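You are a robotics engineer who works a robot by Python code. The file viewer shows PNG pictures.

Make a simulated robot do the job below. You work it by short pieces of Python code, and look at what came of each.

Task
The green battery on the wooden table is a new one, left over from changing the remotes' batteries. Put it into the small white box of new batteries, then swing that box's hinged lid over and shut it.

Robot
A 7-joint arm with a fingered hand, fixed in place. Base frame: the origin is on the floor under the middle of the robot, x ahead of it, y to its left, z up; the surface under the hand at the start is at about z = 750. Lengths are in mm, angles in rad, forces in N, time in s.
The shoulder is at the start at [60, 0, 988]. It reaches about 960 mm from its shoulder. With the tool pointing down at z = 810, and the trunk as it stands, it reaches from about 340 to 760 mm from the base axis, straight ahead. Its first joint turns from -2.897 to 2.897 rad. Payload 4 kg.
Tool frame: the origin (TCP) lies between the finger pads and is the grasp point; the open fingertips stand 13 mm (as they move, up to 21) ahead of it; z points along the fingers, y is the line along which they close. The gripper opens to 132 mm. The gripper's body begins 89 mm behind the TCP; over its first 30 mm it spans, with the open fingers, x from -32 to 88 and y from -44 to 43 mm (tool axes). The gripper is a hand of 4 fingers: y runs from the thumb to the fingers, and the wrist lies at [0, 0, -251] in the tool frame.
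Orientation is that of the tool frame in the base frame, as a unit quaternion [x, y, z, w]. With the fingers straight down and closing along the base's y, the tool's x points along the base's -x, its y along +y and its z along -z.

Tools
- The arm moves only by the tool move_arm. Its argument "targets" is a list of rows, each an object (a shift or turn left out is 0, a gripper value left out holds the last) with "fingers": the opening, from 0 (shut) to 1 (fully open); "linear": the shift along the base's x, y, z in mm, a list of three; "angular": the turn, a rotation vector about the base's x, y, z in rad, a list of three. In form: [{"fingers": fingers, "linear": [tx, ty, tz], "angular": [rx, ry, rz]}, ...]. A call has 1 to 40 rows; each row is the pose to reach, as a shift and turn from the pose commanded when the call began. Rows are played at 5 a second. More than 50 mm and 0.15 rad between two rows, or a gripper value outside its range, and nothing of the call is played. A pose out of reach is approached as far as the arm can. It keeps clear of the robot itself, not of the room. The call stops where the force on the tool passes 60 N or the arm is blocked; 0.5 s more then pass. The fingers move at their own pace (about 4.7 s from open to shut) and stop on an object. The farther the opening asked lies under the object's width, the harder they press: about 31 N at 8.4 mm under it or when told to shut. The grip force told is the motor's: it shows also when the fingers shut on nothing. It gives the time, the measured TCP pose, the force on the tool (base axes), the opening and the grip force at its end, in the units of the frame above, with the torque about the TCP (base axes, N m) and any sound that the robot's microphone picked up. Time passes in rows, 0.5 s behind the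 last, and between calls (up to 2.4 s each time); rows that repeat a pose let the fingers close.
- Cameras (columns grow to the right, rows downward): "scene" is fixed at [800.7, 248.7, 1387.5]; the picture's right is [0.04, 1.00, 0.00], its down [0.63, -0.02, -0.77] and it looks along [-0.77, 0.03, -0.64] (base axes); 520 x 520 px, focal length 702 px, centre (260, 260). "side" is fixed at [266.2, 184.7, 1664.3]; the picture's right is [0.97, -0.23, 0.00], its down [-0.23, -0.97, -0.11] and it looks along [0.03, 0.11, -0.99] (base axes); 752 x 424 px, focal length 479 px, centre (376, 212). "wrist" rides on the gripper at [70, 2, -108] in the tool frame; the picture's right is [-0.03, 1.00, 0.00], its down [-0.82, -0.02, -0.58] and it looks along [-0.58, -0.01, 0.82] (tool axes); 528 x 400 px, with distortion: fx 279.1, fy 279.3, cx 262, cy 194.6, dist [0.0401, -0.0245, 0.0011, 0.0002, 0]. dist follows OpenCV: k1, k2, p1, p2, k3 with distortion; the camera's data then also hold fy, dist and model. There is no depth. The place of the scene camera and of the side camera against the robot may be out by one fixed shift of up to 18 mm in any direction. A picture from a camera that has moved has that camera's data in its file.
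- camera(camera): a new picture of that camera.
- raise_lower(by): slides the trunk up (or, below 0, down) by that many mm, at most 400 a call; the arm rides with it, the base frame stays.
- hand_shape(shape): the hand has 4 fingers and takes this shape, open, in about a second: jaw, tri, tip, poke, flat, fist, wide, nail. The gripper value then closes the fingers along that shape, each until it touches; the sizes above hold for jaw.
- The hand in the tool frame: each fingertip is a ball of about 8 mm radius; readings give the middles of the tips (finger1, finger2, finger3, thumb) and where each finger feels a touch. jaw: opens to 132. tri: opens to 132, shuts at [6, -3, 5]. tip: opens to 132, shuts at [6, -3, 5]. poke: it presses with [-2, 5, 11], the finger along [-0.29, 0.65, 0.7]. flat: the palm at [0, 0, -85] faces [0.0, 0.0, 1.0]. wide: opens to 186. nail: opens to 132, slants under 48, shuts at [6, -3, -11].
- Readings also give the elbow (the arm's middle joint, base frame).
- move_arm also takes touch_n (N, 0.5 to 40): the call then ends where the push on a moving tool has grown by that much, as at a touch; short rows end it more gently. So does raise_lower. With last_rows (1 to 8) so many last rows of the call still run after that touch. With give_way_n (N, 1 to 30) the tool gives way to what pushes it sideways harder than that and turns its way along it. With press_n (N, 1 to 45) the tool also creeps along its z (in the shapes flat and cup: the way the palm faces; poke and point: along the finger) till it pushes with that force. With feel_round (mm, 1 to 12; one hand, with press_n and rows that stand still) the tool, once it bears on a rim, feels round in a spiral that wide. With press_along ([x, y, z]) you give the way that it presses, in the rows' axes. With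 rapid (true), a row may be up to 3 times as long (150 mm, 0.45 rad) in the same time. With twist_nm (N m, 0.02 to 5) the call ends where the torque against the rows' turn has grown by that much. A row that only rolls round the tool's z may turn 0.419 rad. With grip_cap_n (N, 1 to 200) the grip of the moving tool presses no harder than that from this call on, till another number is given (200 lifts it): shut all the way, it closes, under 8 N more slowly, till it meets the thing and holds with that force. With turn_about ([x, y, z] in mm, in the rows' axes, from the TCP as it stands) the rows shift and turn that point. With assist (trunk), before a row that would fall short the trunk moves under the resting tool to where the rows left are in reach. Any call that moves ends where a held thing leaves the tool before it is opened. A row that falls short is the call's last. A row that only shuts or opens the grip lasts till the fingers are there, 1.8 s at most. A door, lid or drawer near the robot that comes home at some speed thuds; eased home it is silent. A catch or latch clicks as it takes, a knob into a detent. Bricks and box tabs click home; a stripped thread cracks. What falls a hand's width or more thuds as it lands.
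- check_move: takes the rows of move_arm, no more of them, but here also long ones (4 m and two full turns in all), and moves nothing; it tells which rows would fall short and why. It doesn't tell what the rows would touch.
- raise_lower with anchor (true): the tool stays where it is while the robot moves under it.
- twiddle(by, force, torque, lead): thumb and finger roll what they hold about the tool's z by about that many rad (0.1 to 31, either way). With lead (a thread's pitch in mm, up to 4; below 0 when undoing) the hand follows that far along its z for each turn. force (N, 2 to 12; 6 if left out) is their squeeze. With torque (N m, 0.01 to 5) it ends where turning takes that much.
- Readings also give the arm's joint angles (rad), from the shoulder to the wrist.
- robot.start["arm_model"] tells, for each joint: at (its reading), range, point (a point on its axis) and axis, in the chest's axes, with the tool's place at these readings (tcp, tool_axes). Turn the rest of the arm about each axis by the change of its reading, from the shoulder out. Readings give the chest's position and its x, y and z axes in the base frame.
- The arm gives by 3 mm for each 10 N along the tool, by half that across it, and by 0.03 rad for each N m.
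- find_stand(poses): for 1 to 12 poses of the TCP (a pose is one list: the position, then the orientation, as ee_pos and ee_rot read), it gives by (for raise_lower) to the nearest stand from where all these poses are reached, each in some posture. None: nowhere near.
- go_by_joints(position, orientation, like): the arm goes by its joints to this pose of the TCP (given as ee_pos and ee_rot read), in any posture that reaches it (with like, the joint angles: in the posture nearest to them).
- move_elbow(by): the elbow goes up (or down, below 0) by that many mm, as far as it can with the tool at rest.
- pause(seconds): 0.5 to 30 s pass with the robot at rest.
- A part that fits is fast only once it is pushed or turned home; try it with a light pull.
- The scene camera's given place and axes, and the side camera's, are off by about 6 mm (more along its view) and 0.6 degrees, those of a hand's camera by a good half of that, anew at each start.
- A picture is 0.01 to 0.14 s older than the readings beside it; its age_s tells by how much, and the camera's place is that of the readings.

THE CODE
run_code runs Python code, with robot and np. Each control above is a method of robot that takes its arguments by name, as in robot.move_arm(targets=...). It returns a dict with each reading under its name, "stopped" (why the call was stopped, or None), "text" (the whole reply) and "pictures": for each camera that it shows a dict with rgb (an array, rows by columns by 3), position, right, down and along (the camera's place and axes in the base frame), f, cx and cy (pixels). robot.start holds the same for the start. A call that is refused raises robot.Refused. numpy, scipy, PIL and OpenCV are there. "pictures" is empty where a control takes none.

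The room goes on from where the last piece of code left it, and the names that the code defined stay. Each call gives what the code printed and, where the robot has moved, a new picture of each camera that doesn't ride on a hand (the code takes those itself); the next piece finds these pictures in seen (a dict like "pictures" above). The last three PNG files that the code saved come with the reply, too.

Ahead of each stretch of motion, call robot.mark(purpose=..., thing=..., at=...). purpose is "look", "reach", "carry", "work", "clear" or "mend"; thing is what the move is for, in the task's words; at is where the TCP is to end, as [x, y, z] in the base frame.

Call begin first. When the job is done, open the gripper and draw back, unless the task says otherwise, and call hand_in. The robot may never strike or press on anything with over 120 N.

Request:
begin()

```text
The code runs in /workdir/runs/start0.
t: 0.0
ee_pos: [264.9, 403.4, 1108.4]
ee_rot: [0.0, 1.0, 0.0, 0.001]
contact_force: [-0.5, -0.2, -0.1]
torque: [-0.02, 0.0, -0.03]
width: 131.8
gripper_force: 0.1
shape: jaw
fingertips: [[18.5, 74.5, 4.5], [-18.5, 75.2, 5.6], [-18.2, -74.3, 5.3], [17.9, -74.0, 5.3]]
joint angles: [-0.981, 0.234, 0.152, 1.393, -0.035, 1.517, -0.44]
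elbow: [125.4, 101.9, 1340.0]
trunk travel left (down, up): [-433.0, 157.0]
chest position: [0.6, -1.1, 988.2]
chest axes: [[1.0, 0.0, -0.0001], [0.0, 1.0, -0.0001], [0.0001, 0.0001, 1.0]]
at 0 s; pictures: scene, side
```

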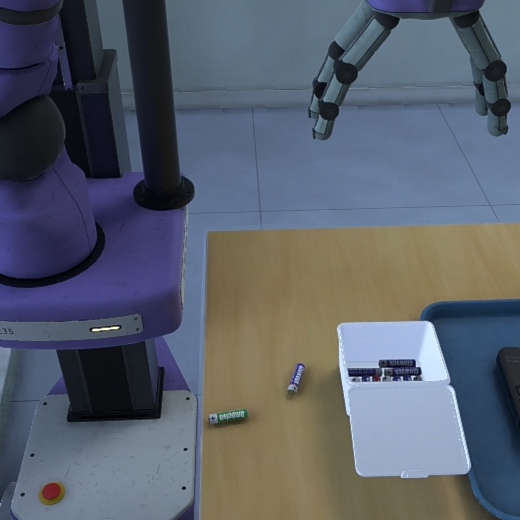

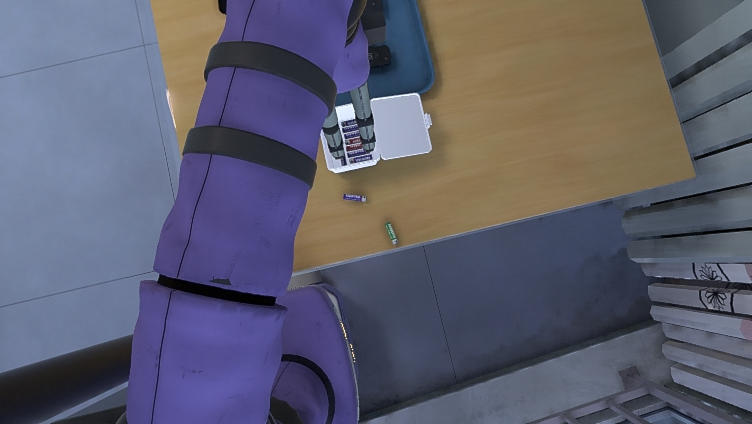

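```python
from PIL import Image
import cv2
print(robot.start.keys())
print(robot.start['arm_model'])
P={}
for c in ['scene','side','wrist']:
    r=robot.camera(camera=c)
    P[c]=r['pictures'][c]
    print(c,{k:v for k,v in P[c].items() if k!='rgb'})
def crop(p,box,s,name):
    im=Image.fromarray(np.asarray(p['rgb']).astype('uint8')).crop(box)
    im=im.resize((int(im.width*s),int(im.height*s)),Image.BICUBIC); im.save(name)
crop(P['scene'],(190,290,490,500),4,'a.png')
crop(P['side'],(300,70,460,260),6,'b.png')
crop(P['wrist'],(0,0,528,400),2,'c.png')
```

```text
dict_keys(['stopped', 'text', 't', 'ee_pos', 'ee_rot', 'contact_force', 'torque', 'width', 'gripper_force', 'shape', 'fingertips', 'joint angles', 'elbow', 'trunk travel left (down, up)', 'chest position', 'chest axes', 'pictures', 'arm_model'])
{'at': [-0.98122, 0.23353, 0.15254, 1.39347, -0.03526, 1.51721, -0.4393], 'range': [[-2.86234, 2.86234], [-1.46608, 2.05949], [-2.56563, 2.56563], [0.03491, 2.56563], [-2.86234, 2.86234], [-2.00713, 2.00713], [-3.00197, 3.00197]], 'point': [[59.9, -0.1, -165.4], [59.9, -0.1, 0.2], [74.1, 21.2, 108.1], [122.7, 104.1, 351.2], [169.6, 200.9, 383.0], [265.0, 404.0, 371.0], [265.0, 404.0, 301.0]], 'axis': [[0.0001, 0.0001, -1.0], [-0.8312, 0.5559, 0.0], [0.1285, 0.1922, 0.9729], [-0.9037, 0.4266, 0.0351], [0.4246, 0.9038, -0.0534], [-0.9051, 0.4252, -0.0001], [0.0001, 0.0001, -1.0]], 'slides': [False, False, False, False, False, False, False], 'tcp': [265.1, 404.0, 119.7], 'tool_axes': [[-1.0, 0.0, -0.0001], [0.0, 1.0, 0.0001], [0.0001, 0.0001, -1.0]]}
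scene {'position': array([ 800.7,  248.7, 1387.5]), 'right': array([0.0382, 0.9993, 0.    ]), 'down': array([ 0.6345, -0.0243, -0.7725]), 'along': array([-0.7719,  0.0295, -0.635 ]), 'f': 701.7, 'cx': 260.0, 'cy': 260.0, 'age_s': 0.052}
side {'position': array([ 266.2,  184.7, 1664.3]), 'right': array([ 0.9728, -0.2316,  0.    ]), 'down': array([-0.2302, -0.967 , -0.1093]), 'along': array([ 0.0253,  0.1063, -0.994 ]), 'f': 479.3, 'cx': 376.0, 'cy': 212.0, 'age_s': 0.04}
wrist {'position': array([ 195.6,  406.1, 1214.5]), 'right': array([ 0.0261,  0.9997, -0.001 ]), 'down': array([ 0.8159, -0.0207,  0.5777]), 'along': array([ 0.5775, -0.016 , -0.8162]), 'f': 279.1, 'cx': 262.0, 'cy': 194.6, 'fy': 279.3, 'dist': array([ 0.0401, -0.0245,  0.0011,  0.0002,  0.    ]), 'model': 'radial', 'age_s': 0.036}
at 0 s; pictures: a.png, b.png, c.png
```

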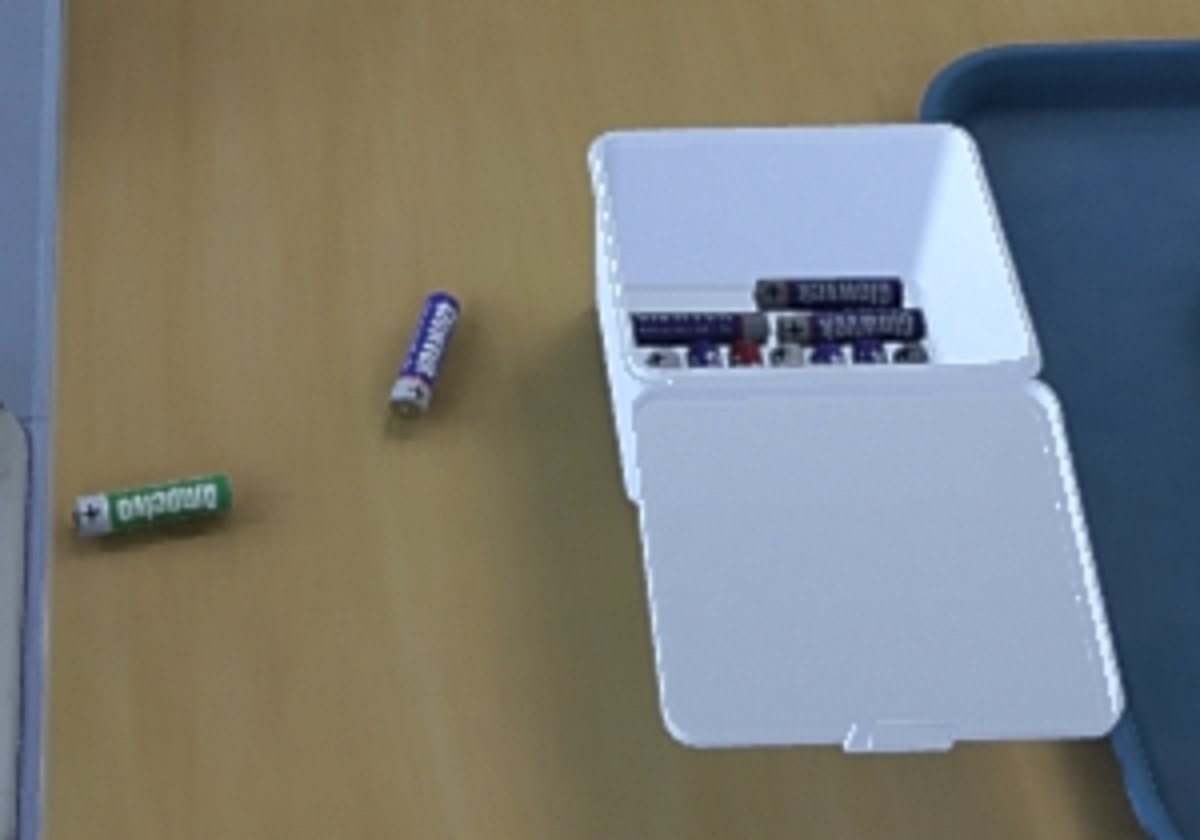

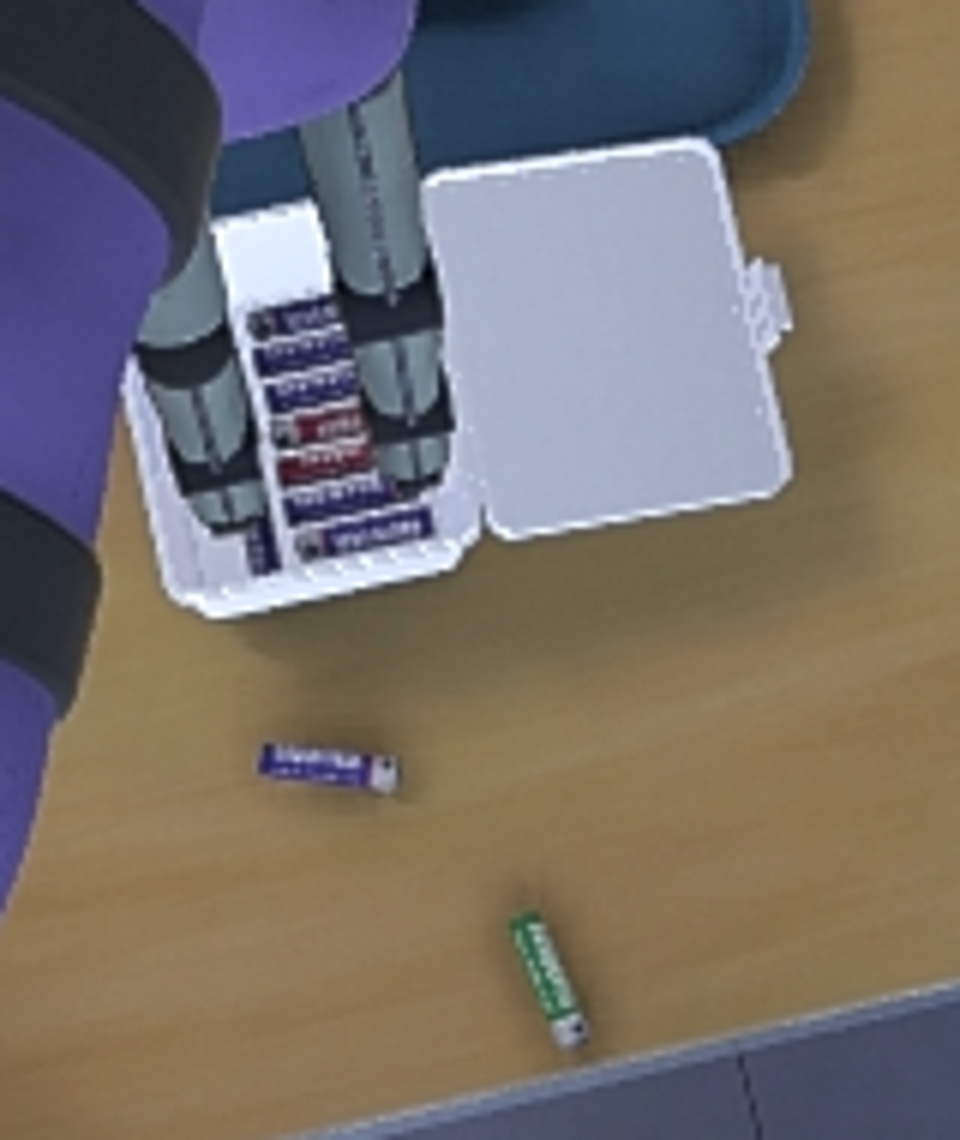

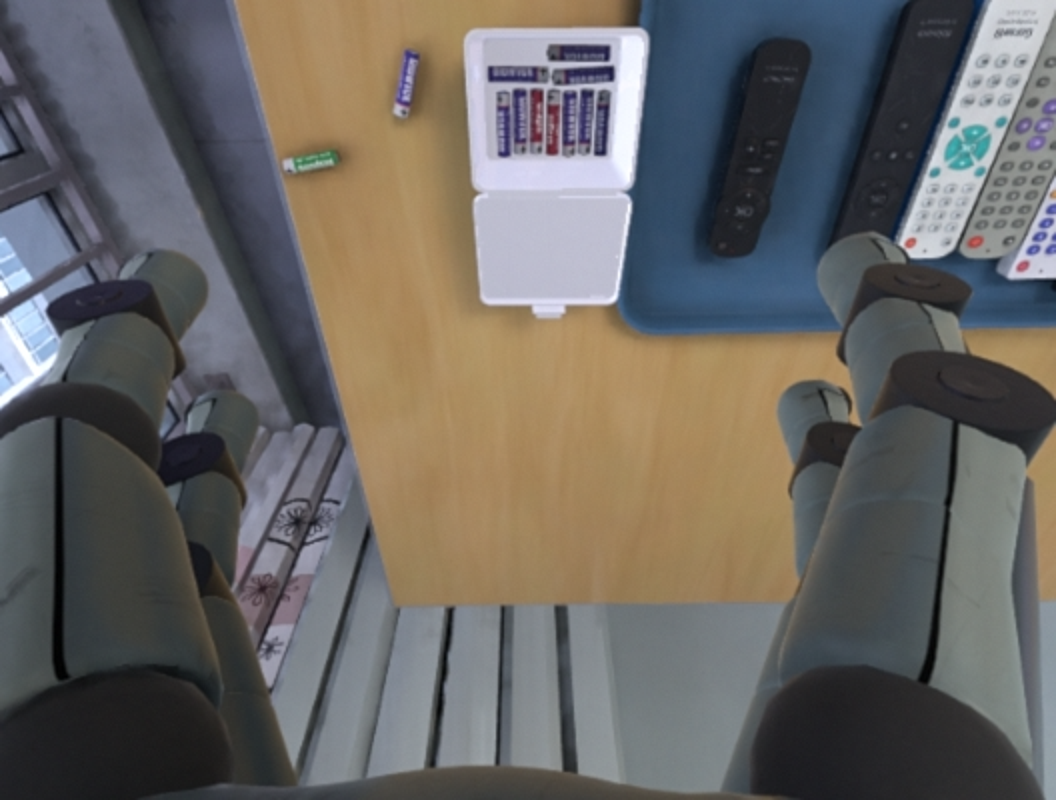

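```python
def ray(p,u,v):
    if 'dist' in p:
        K=np.array([[p['f'],0,p['cx']],[0,p['fy'],p['cy']],[0,0,1]])
        x,y=cv2.undistortPoints(np.array([[[u,v]]],float),K,np.array(p['dist']))[0,0]
    else:
        x=(u-p['cx'])/p['f']; y=(v-p['cy'])/p['f']
    d=np.array(p['along'])+x*np.array(p['right'])+y*np.array(p['down'])
    return np.array(p['position']),d/np.linalg.norm(d)
def atz(p,u,v,z):
    o,d=ray(p,u,v); return o+d*(z-o[2])/d[2]
def tri(obs):
    A=np.zeros((3,3));b=np.zeros(3);R=[]
    for p,u,v in obs:
        o,d=ray(p,u,v);M=np.eye(3)-np.outer(d,d);A+=M;b+=M@o;R.append((o,M))
    X=np.linalg.solve(A,b)
    return X.round(1),[round(float(np.linalg.norm(M@(X-o))),1) for o,M in R]
def proj(p,X):
    d=np.array(X,float)-p['position']
    c=np.array([d@p['right'],d@p['down'],d@p['along']])
    if 'dist' in p:
        K=np.array([[p['f'],0,p['cx']],[0,p['fy'],p['cy']],[0,0,1]])
        return cv2.projectPoints(c[None,None],np.zeros(3),np.zeros(3),K,np.array(p['dist']))[0][0,0]
    return np.array([p['cx']+p['f']*c[0]/c[2],p['cy']+p['f']*c[1]/c[2]])
from PIL import ImageDraw
def gcrop(p,box,s,name,step=10,pts=None):
    im=Image.fromarray(np.asarray(p['rgb']).astype('uint8')).crop(box)
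    im=im.resize((int(im.width*s),int(im.height*s)),Image.BICUBIC)
    d=ImageDraw.Draw(im)
    for u in range((box[0]//step+1)*step,box[2],step):
        x=(u-box[0]+.5)*s; d.line([(x,0),(x,8)],fill='red'); d.text((x+2,8),str(u),fill='red')
    for v in range((box[1]//step+1)*step,box[3],step):
        y=(v-box[1]+.5)*s; d.line([(0,y),(8,y)],fill='red'); d.text((10,y-5),str(v),fill='red')
    if pts is not None:
        for X in pts:
            u,v=proj(p,X); x=(u-box[0]+.5)*s;y=(v-box[1]+.5)*s
            d.ellipse([x-3,y-3,x+3,y+3],outline='red')
    im.save(name)
gcrop(P['wrist'],(220,0,340,170),7,'a.png')
gcrop(P['wrist'],(120,10,220,110),8,'b.png')
gcrop(P['scene'],(325,310,485,490),6,'c.png')
S,D,W=P['scene'],P['side'],P['wrist']
sc=lambda x,y:(S,190+x/4-.5,290+y/4-.5)
sd=lambda x,y:(D,300+x/6-.5,70+y/6-.5)
wr=lambda x,y:(W,x/2-.5,y/2-.5)
for n,o in dict(g=[sc(153,506),sd(550,980),wr(311,161)],gplus=[sc(75,516),sd(573,1045),wr(283,166)],gminus=[sc(231,494),sd(526,915),wr(340,157)],p=[sc(425,354),sd(330,768),wr(406,83)],
    lidA=[sc(672,745),sd(795,490),wr(481,304)],lidB=[sc(1128,732),sd(715,135),wr(617,304)],tab=[sc(898,750),sd(787,297),wr(549,317)]).items():
    print(n,tri(o),tri(o[:2]),tri([o[0],o[2]]),tri(o[1:]))
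```

```text
g (array([303.5, 234.4, 751.6]), [3.1, 5.3, 4.1]) (array([308.2, 234. , 759.8]), [2.3, 2.3]) (array([299.8, 232.7, 747.8]), [1.4, 1.4]) (array([304.5, 235.3, 746.9]), [4.4, 4.4])
gplus (array([306.3, 212.4, 752.3]), [2.8, 4.9, 3.8]) (array([310.4, 212.4, 759.3]), [2.3, 2.3]) (array([303. , 210.4, 748.7]), [1.0, 1.0]) (array([306.8, 213.5, 750.2]), [4.1, 4.1])
gminus (array([300.8, 256.8, 751.8]), [3.7, 5.2, 4.2]) (array([305.5, 255.7, 760.7]), [2.3, 2.3]) (array([297.1, 255.5, 748.2]), [2.1, 2.1]) (array([302.4, 257.7, 743.6]), [4.1, 4.1])
p (array([251.3, 316.3, 752.5]), [4.3, 5.3, 4.0]) (array([256. , 314.6, 760. ]), [3.3, 3.3]) (array([247.4, 314.7, 748.3]), [2.4, 2.4]) (array([251.9, 318.3, 747.6]), [4.0, 4.0])
lidA (array([411. , 362.2, 789.7]), [3.7, 5.8, 4.0]) (array([414.7, 360.1, 798.8]), [2.8, 2.8]) (array([407.6, 361.2, 786.8]), [1.7, 1.7]) (array([415.6, 364.5, 777.6]), [3.8, 3.8])
lidB (array([413. , 475.7, 792.2]), [5.7, 7.4, 4.4]) (array([417. , 471.9, 802. ]), [5.0, 5.0]) (array([409.2, 474.5, 788.8]), [2.9, 2.9]) (array([420.8, 483.6, 772.1]), [3.8, 3.8])
tab (array([420.5, 417.8, 798.7]), [6.8, 7.9, 4.9]) (array([424.8, 413.9, 809.9]), [5.5, 5.5]) (array([416.5, 416.3, 794.9]), [3.9, 3.9]) (array([427.9, 423.9, 781.1]), [4.3, 4.3])
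at 0 s; pictures: a.png, b.png, c.png
```

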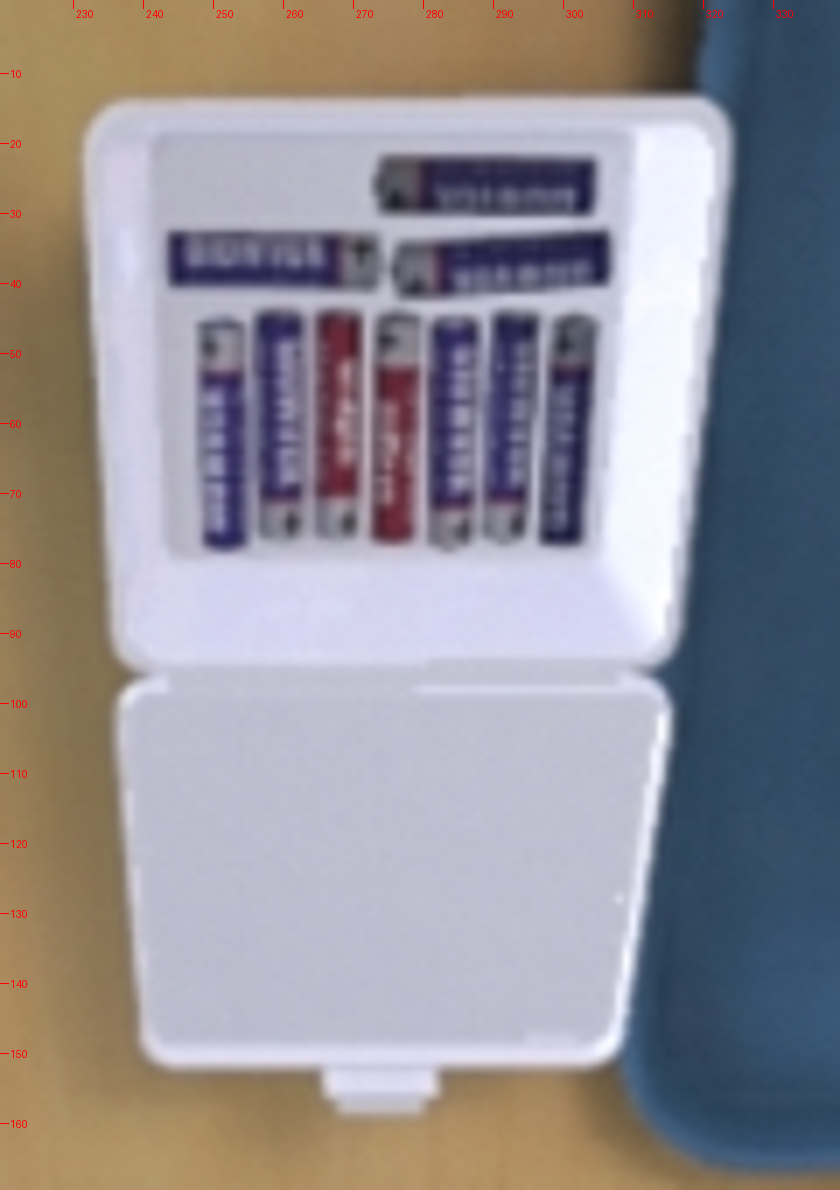

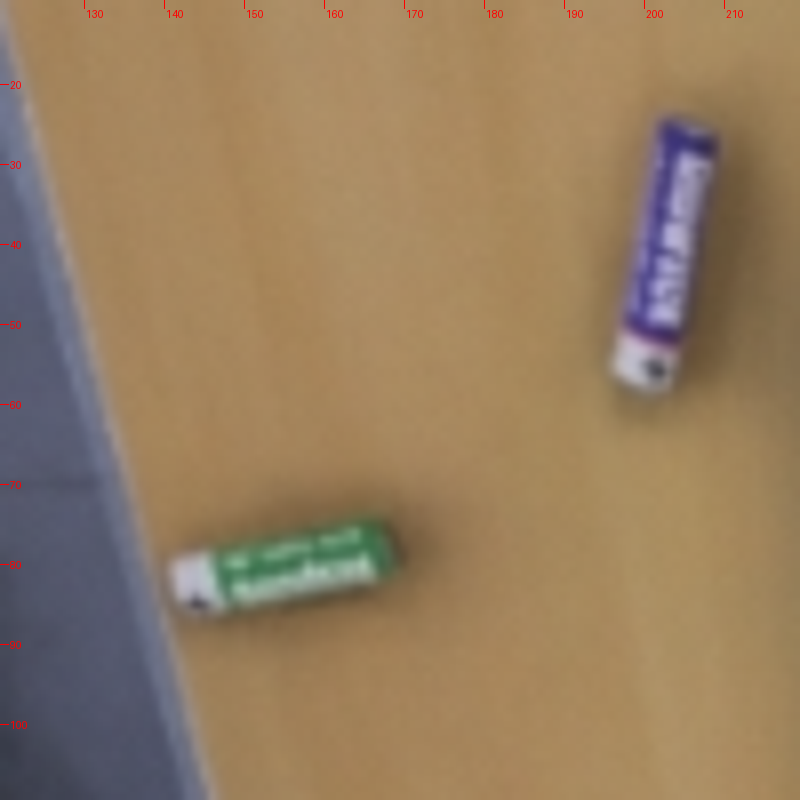

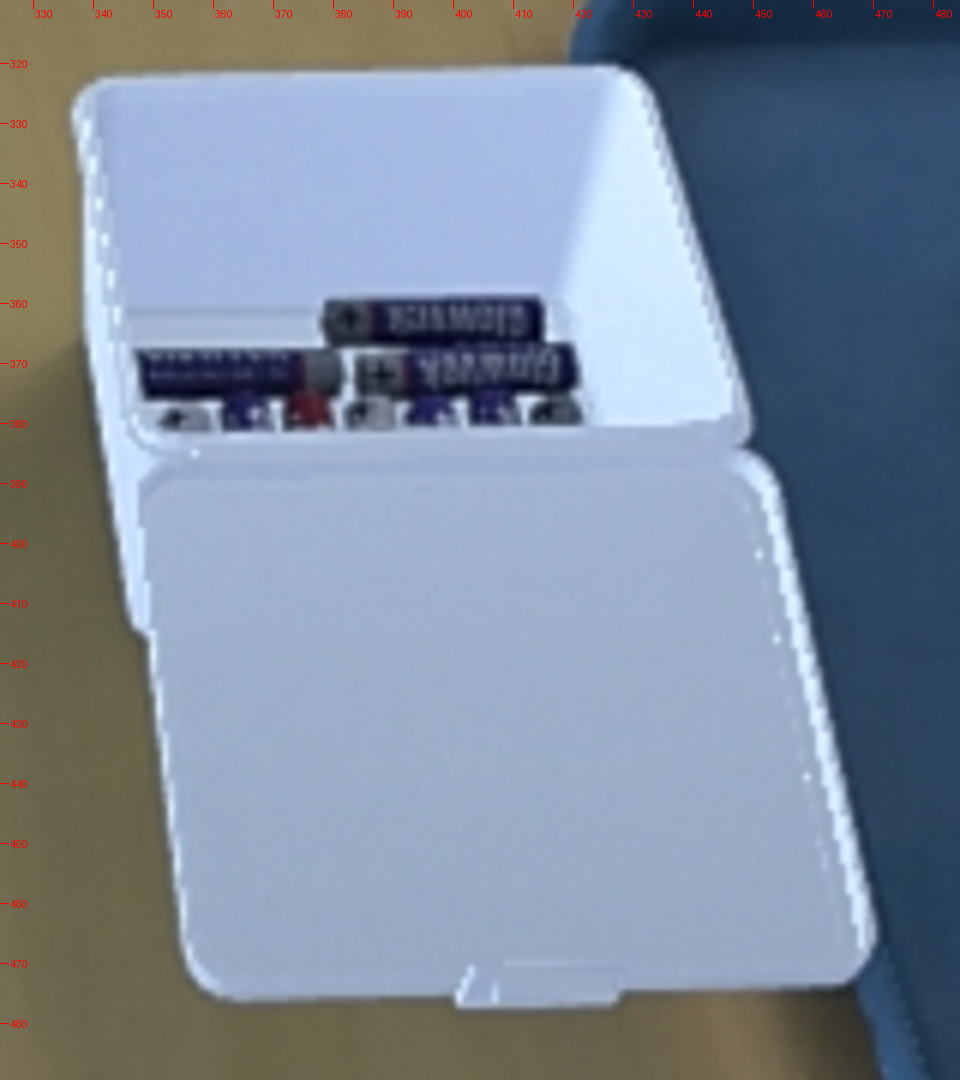

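```python
F=dict(r00=[(S,336,322.3),(W,231,13.8)],r01=[(S,431.5,320),(W,325,13)],r11=[(S,451,384),(W,316.5,95)],r10=[(S,345.5,386.5),(W,235.5,95.5)],
 l0=[(S,356,476.5),(W,239.8,152)],l1=[(S,472.3,473.5),(W,308.5,152)],
 b1=[(S,396.5,362.7),(W,289,26)],b2=[(S,364,372),(W,258.5,36.5)],b3=[(S,402,371),(W,291,37.5)])
for n,o in F.items(): print(n,tri(o))
from scipy.spatial.transform import Rotation as Rot
def tips(r):
    R=Rot.from_quat(r['ee_rot']); return np.array(r['ee_pos'])+R.apply(np.array(r['fingertips']))
T=tips(robot.start);print(T)
gcrop(S,(290,0,520,160),5,'a.png',pts=T)
gcrop(D,(300,70,460,260),6,'b.png',pts=T)
gcrop(W,(0,80,528,300),2.5,'c.png',step=20,pts=T)
```

```text
r00 (array([212.7, 364. , 804.9]), [3.3, 3.3])
r01 (array([214.9, 477.5, 807.8]), [4.0, 4.0])
r11 (array([311.7, 476.4, 806.6]), [3.8, 3.8])
r10 (array([310. , 361.9, 804.7]), [2.8, 2.8])
l0 (array([408.5, 360.2, 786.7]), [2.3, 2.3])
l1 (array([410.2, 475.3, 788.6]), [3.1, 3.1])
b1 (array([231.4, 439.2, 752.9]), [3.6, 3.6])
b2 (array([243.4, 396.9, 751.3]), [2.5, 2.5])
b3 (array([245.5, 442.7, 753.8]), [3.3, 3.3])
[[ 246.40903699  477.9        1103.86300904]
 [ 283.41116299  478.6        1102.83701116]
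 [ 283.11056359  329.1        1103.13641056]
 [ 247.01063579  329.4        1103.06421064]]
at 0 s; pictures: a.png, b.png, c.png
```

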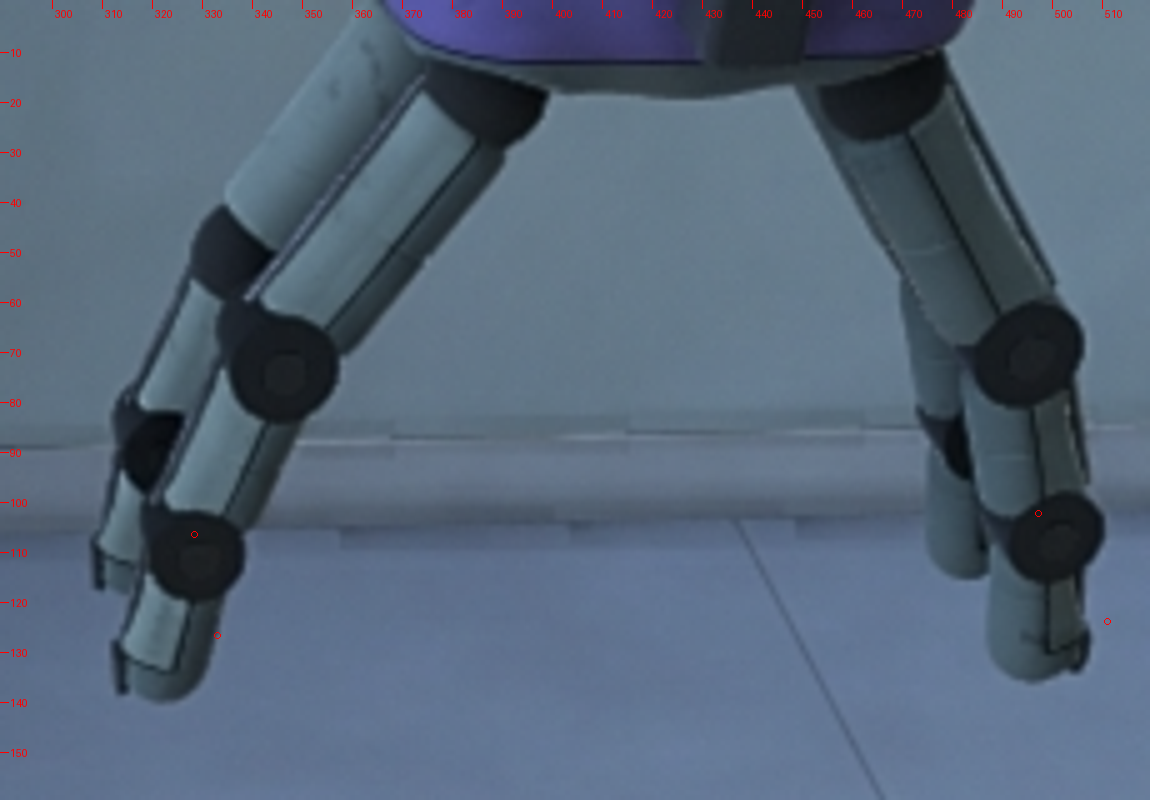

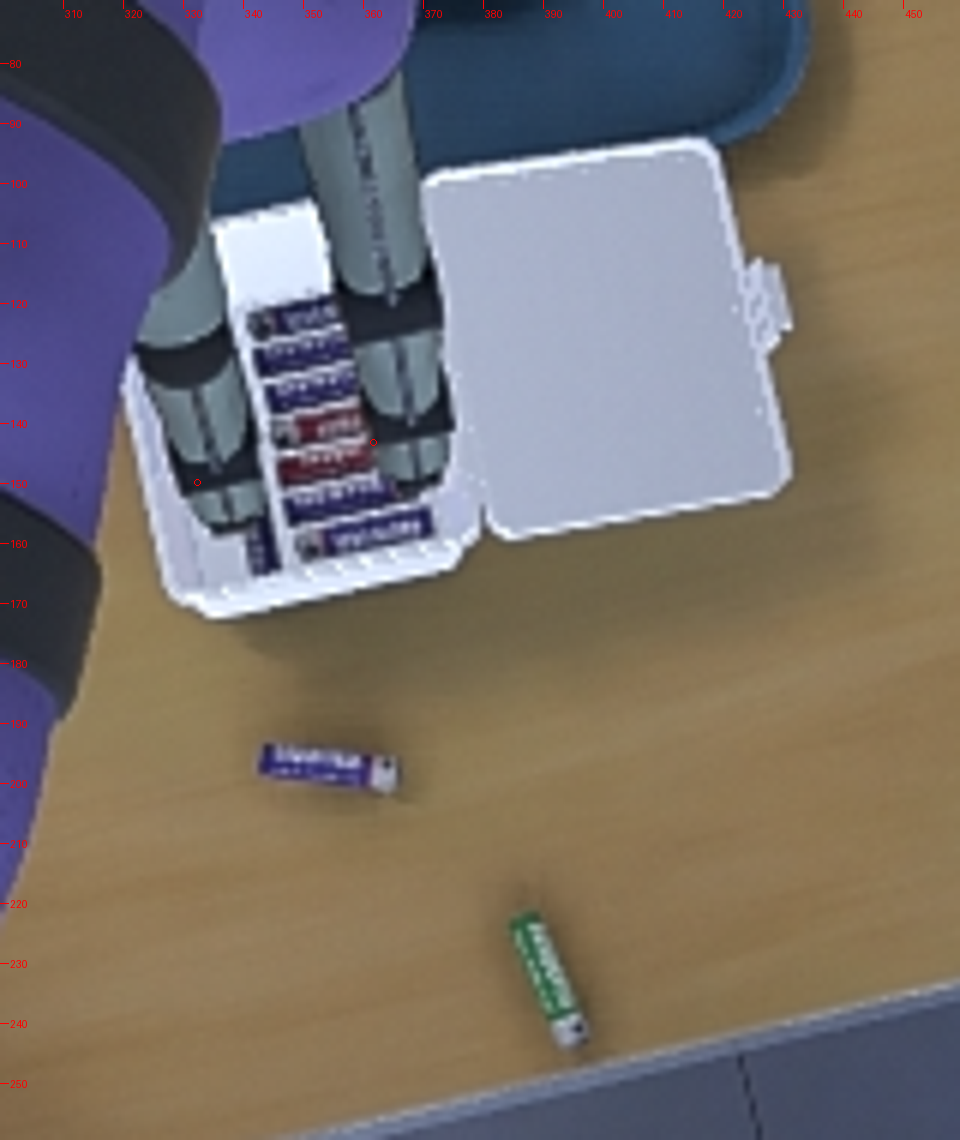

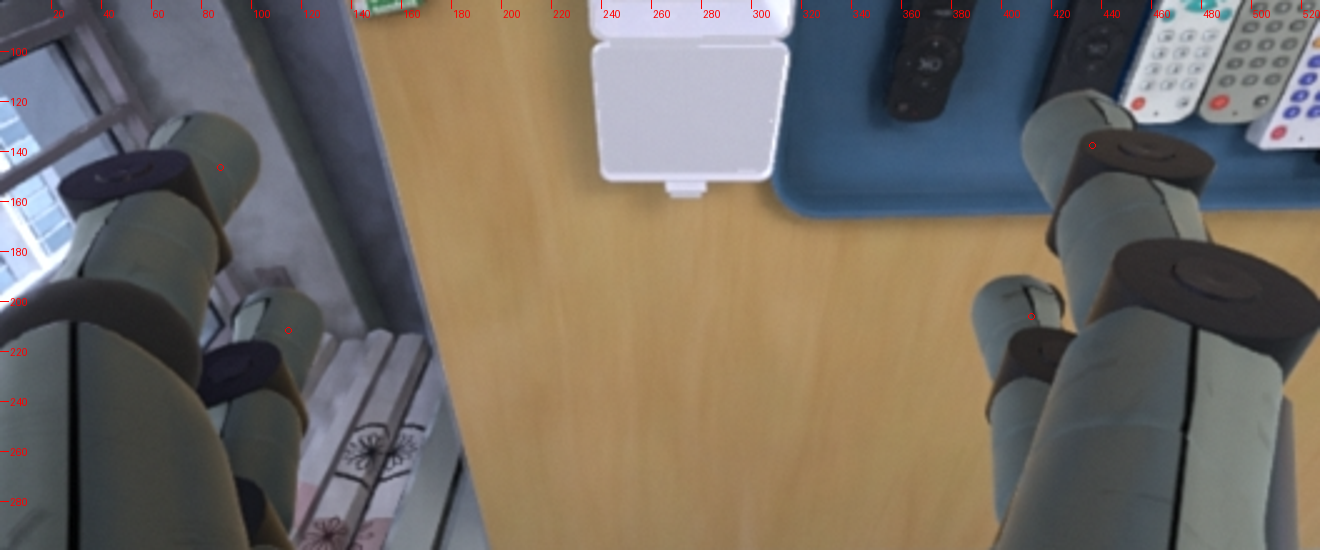

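```python
robot.mark(purpose="reach",thing="green battery",at=[302,234,760])
r=robot.hand_shape(shape='nail'); print(r['text'])
LOG=[]
def snap(r,cams=('scene','side','wrist')):
    Q={c:robot.camera(camera=c)['pictures'][c] for c in cams}
    LOG.append((r,Q)); return Q
LOG.append((robot.start,P))
Q=snap(r)
for a in (97,-83):
    print(robot.check_move(targets=[dict(linear=[38,-170,-250],angular=[0,0,np.radians(a)]),dict(linear=[38,-170,-360],angular=[0,0,np.radians(a)]),dict(linear=[0,0,-260],angular=[0,0,np.radians(a)]),dict(linear=[0,0,-340],angular=[0,0,np.radians(a)]),dict(linear=[150,0,-340],angular=[0,0,np.radians(a)])])['text'])
gcrop(Q['scene'],(290,0,520,160),4,'a.png',pts=tips(r))
gcrop(Q['wrist'],(0,0,528,400),2,'c.png',step=20,pts=tips(r))
```

```text
t: 0.9
ee_pos: [264.9, 403.4, 1108.4]
ee_rot: [0.0, 1.0, 0.0, 0.001]
contact_force: [-0.4, -0.3, -0.8]
torque: [0.01, 0.02, 0.0]
width: 131.8
gripper_force: 0.1
shape: nail
fingertips: [[18.5, 74.5, 4.5], [-18.5, 75.2, 5.6], [-18.2, -74.3, 5.3], [17.9, -74.0, 5.3]]
joint angles: [-0.981, 0.234, 0.152, 1.393, -0.035, 1.517, -0.44]
elbow: [125.4, 101.9, 1340.0]
trunk travel left (down, up): [-433.0, 157.0]
chest position: [0.6, -1.1, 988.2]
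chest axes: [[1.0, 0.0, -0.0001], [0.0, 1.0, -0.0001], [0.0001, 0.0001, 1.0]]
every row is in reach
fingertips at the last pose, as now bent (base frame): [[344.0, 377.0, 762.0], [340.0, 413.0, 762.0], [486.0, 431.0, 762.0], [491.0, 395.0, 762.0]]
every row is in reach
fingertips at the last pose, as now bent (base frame): [[486.0, 431.0, 762.0], [491.0, 395.0, 762.0], [344.0, 377.0, 762.0], [340.0, 413.0, 762.0]]
at 1 s; pictures: scene, side, a.png, c.png
```

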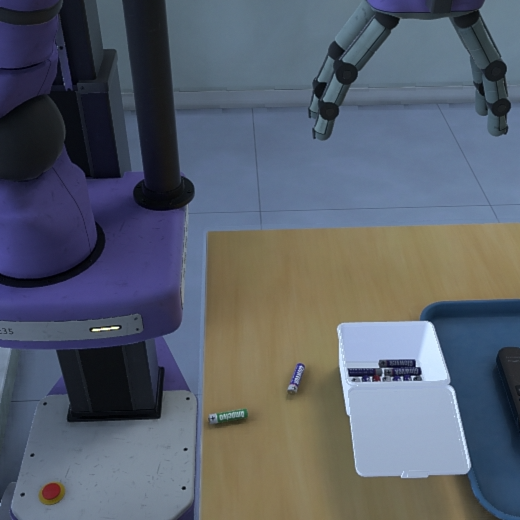

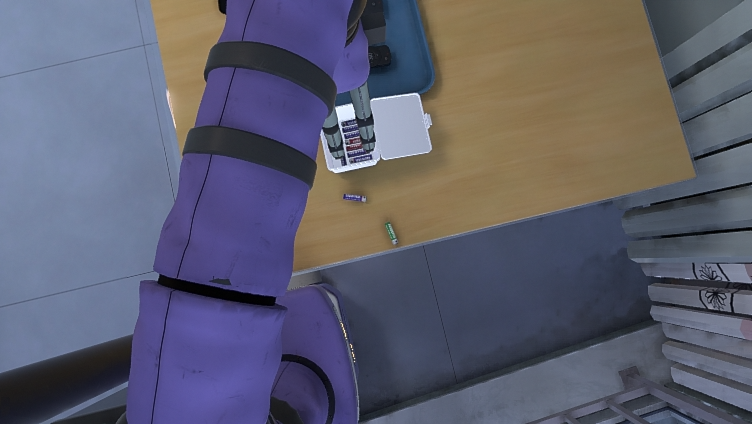

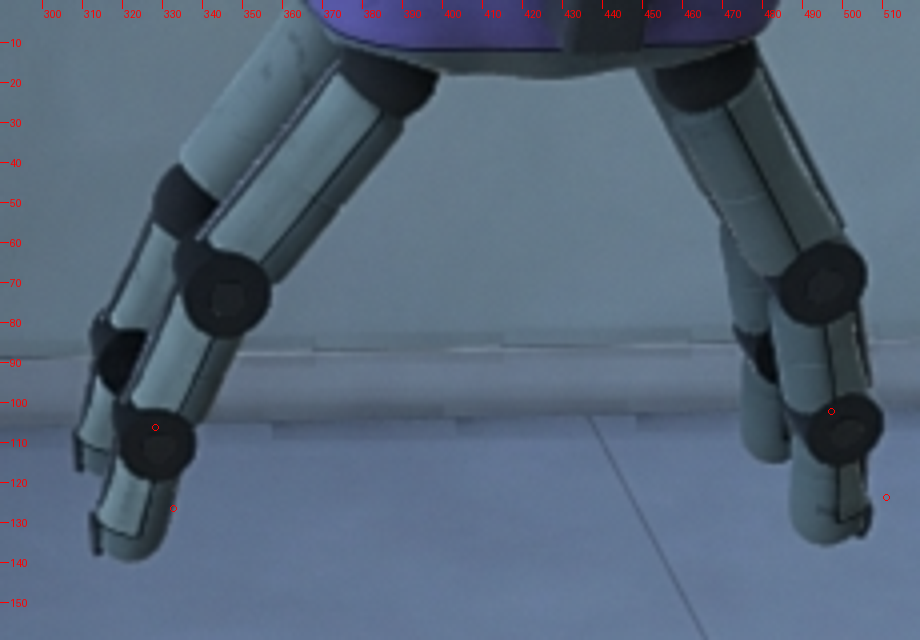

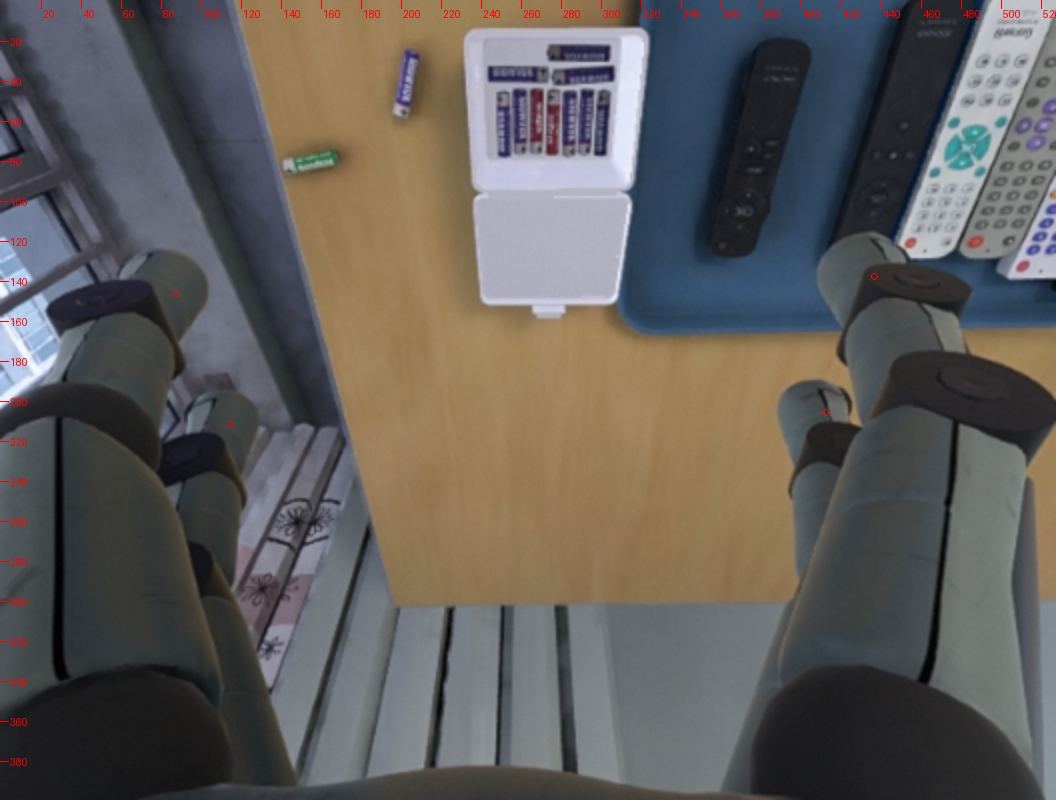

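```python
cur=r
R0=Rot.from_quat([0,1,0,0])
def yawR(deg): return Rot.from_euler('z',deg,degrees=True)*R0
def rows_to(pos,R=None,f=None,n=None,ease=True,vmax=35,wmax=0.13):
    p0=np.array(cur['ee_pos']);Rc=Rot.from_quat(cur['ee_rot'])
    d=np.array(pos,float)-p0
    w=np.zeros(3) if R is None else (R*Rc.inv()).as_rotvec()
    k=1.5 if ease else 1
    if n is None: n=int(max(2,np.ceil(k*np.linalg.norm(d)/vmax),np.ceil(k*np.linalg.norm(w)/wmax)))
    rows=[]
    for i in range(1,n+1):
        s=i/n
        if ease: s=s*s*(3-2*s)
        row=dict(linear=(d*s).tolist(),angular=(w*s).tolist())
        if f is not None: row['fingers']=f
        rows.append(row)
    return rows
def mv(rows,**k):
    global cur
    cur=robot.move_arm(targets=rows,**k); print(cur['text']); return cur
mv(rows_to([301,234,835],yawR(97),f=23/132,n=20))
Q=snap(cur)
gcrop(Q['scene'],(120,200,360,460),4,'a.png',pts=tips(cur))
gcrop(Q['wrist'],(0,0,528,400),2,'c.png',step=20,pts=tips(cur))
```

```text
t: 5.2
ee_pos: [301.0, 234.0, 833.6]
ee_rot: [0.749, -0.662, -0.001, -0.001]
contact_force: [-0.4, -0.2, 0.4]
torque: [0.02, 0.01, 0.04]
width: 22.9
gripper_force: 0.0
shape: nail
fingertips: [[18.0, 19.4, -10.3], [-17.9, 19.2, -10.8], [-18.4, -19.2, -11.2], [17.5, -18.3, -11.1]]
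joint angles: [-0.574, 0.236, 0.22, 2.321, -0.093, 0.592, -2.4]
elbow: [157.9, 72.4, 1337.9]
joints allow a turn about the tool's z of: [6.283, -1.745]
trunk travel left (down, up): [-433.0, 157.0]
chest position: [0.6, -1.2, 988.2]
chest axes: [[1.0, 0.0, -0.0001], [0.0, 1.0, 0.0], [0.0001, 0.0, 1.0]]
at 5 s; pictures: scene, side, a.png, c.png
```

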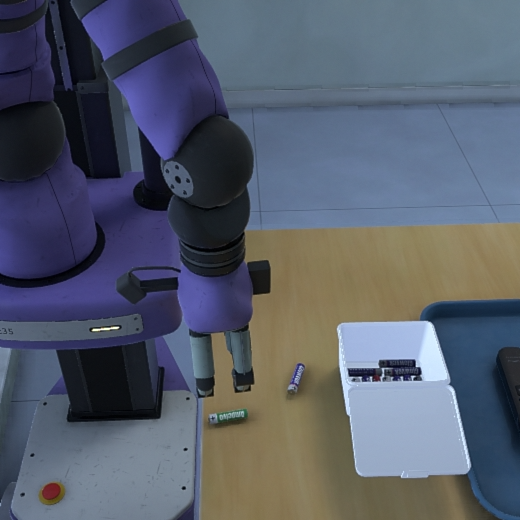

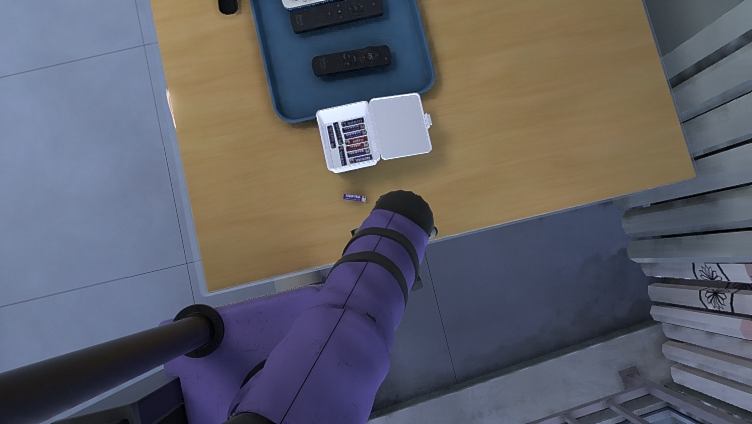

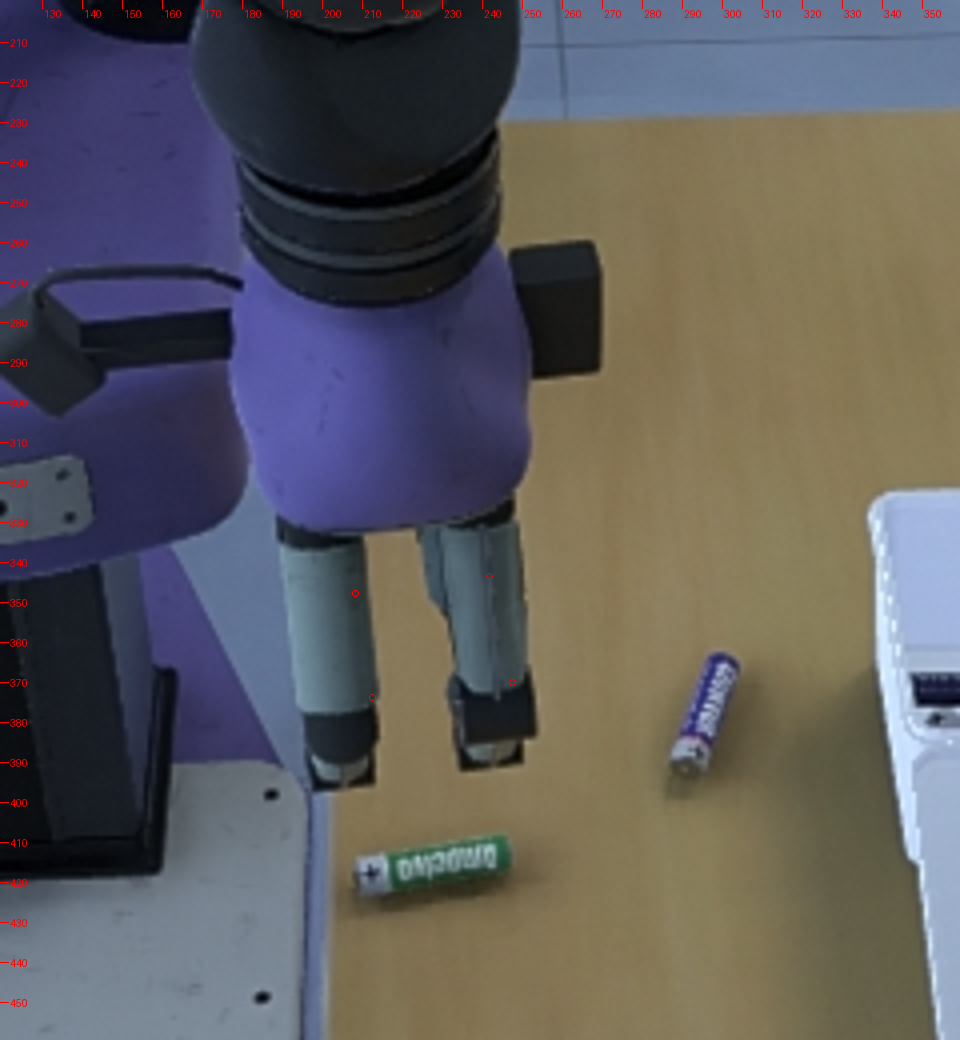

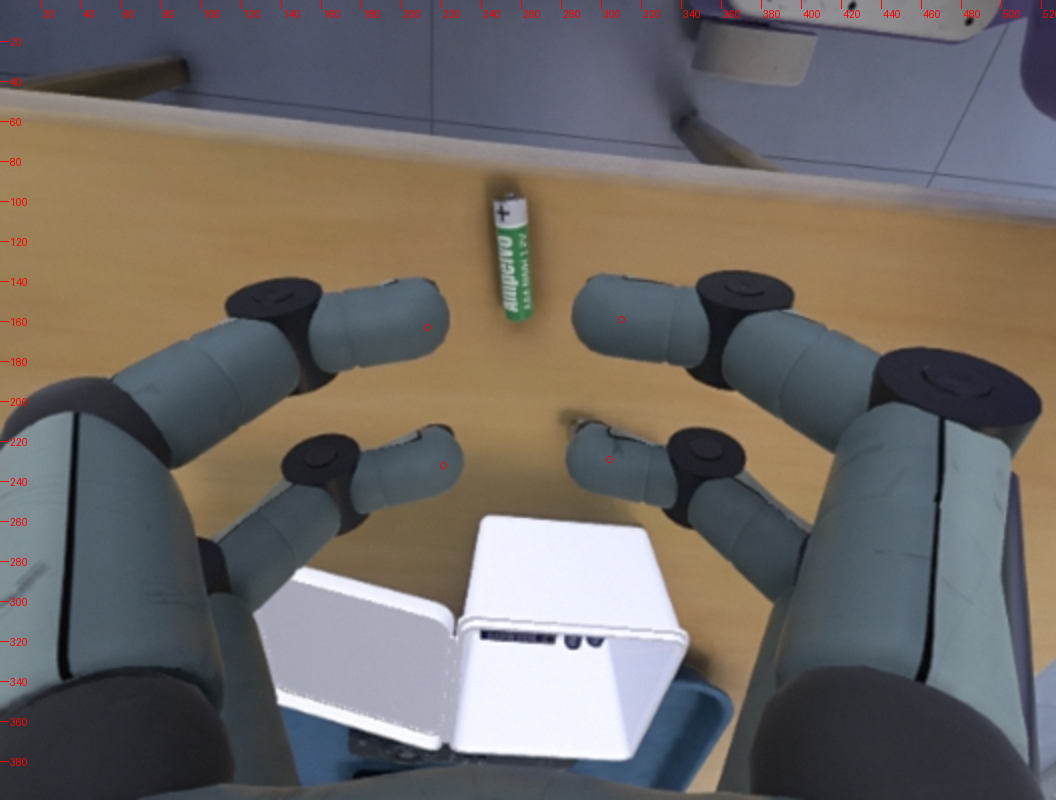

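```python
W1=Q['wrist'];r1=cur
def tool_at_x(p,r,u,v,x):
    o,d=ray(p,u,v);R=Rot.from_quat(r['ee_rot']);o=R.inv().apply(o-np.array(r['ee_pos']));d=R.inv().apply(d)
    return (o+d*(x-o[0])/d[0]).round(1)
for n,(u,v,x) in dict(dipT=(137,148,27.5),dipF=(372,144,27.5),pipF=(478,191,29),tipT=(205,158,18),tipF=(305,156,18),dip3=(160,227,-8.5),dip2=(353,225,-8.5)).items(): print(n,tool_at_x(W1,r1,u,v,x))
gcrop(W1,(170,80,340,260),6,'a.png',pts=tips(cur))
gcrop(W1,(120,245,360,395),5,'b.png')
gcrop(Q['side'],(305,80,445,210),7,'c.png')
```

```text
dipT [ 27.5 -42.9 -17.2]
dipF [ 27.5  38.7 -18.3]
pipF [ 29.   54.  -49.7]
tipT [ 18.  -22.1  -7.4]
tipF [18.  17.7 -7.6]
dip3 [ -8.5 -43.1 -18.1]
dip2 [ -8.5  37.8 -19.1]
at 5 s; pictures: a.png, b.png, c.png
```

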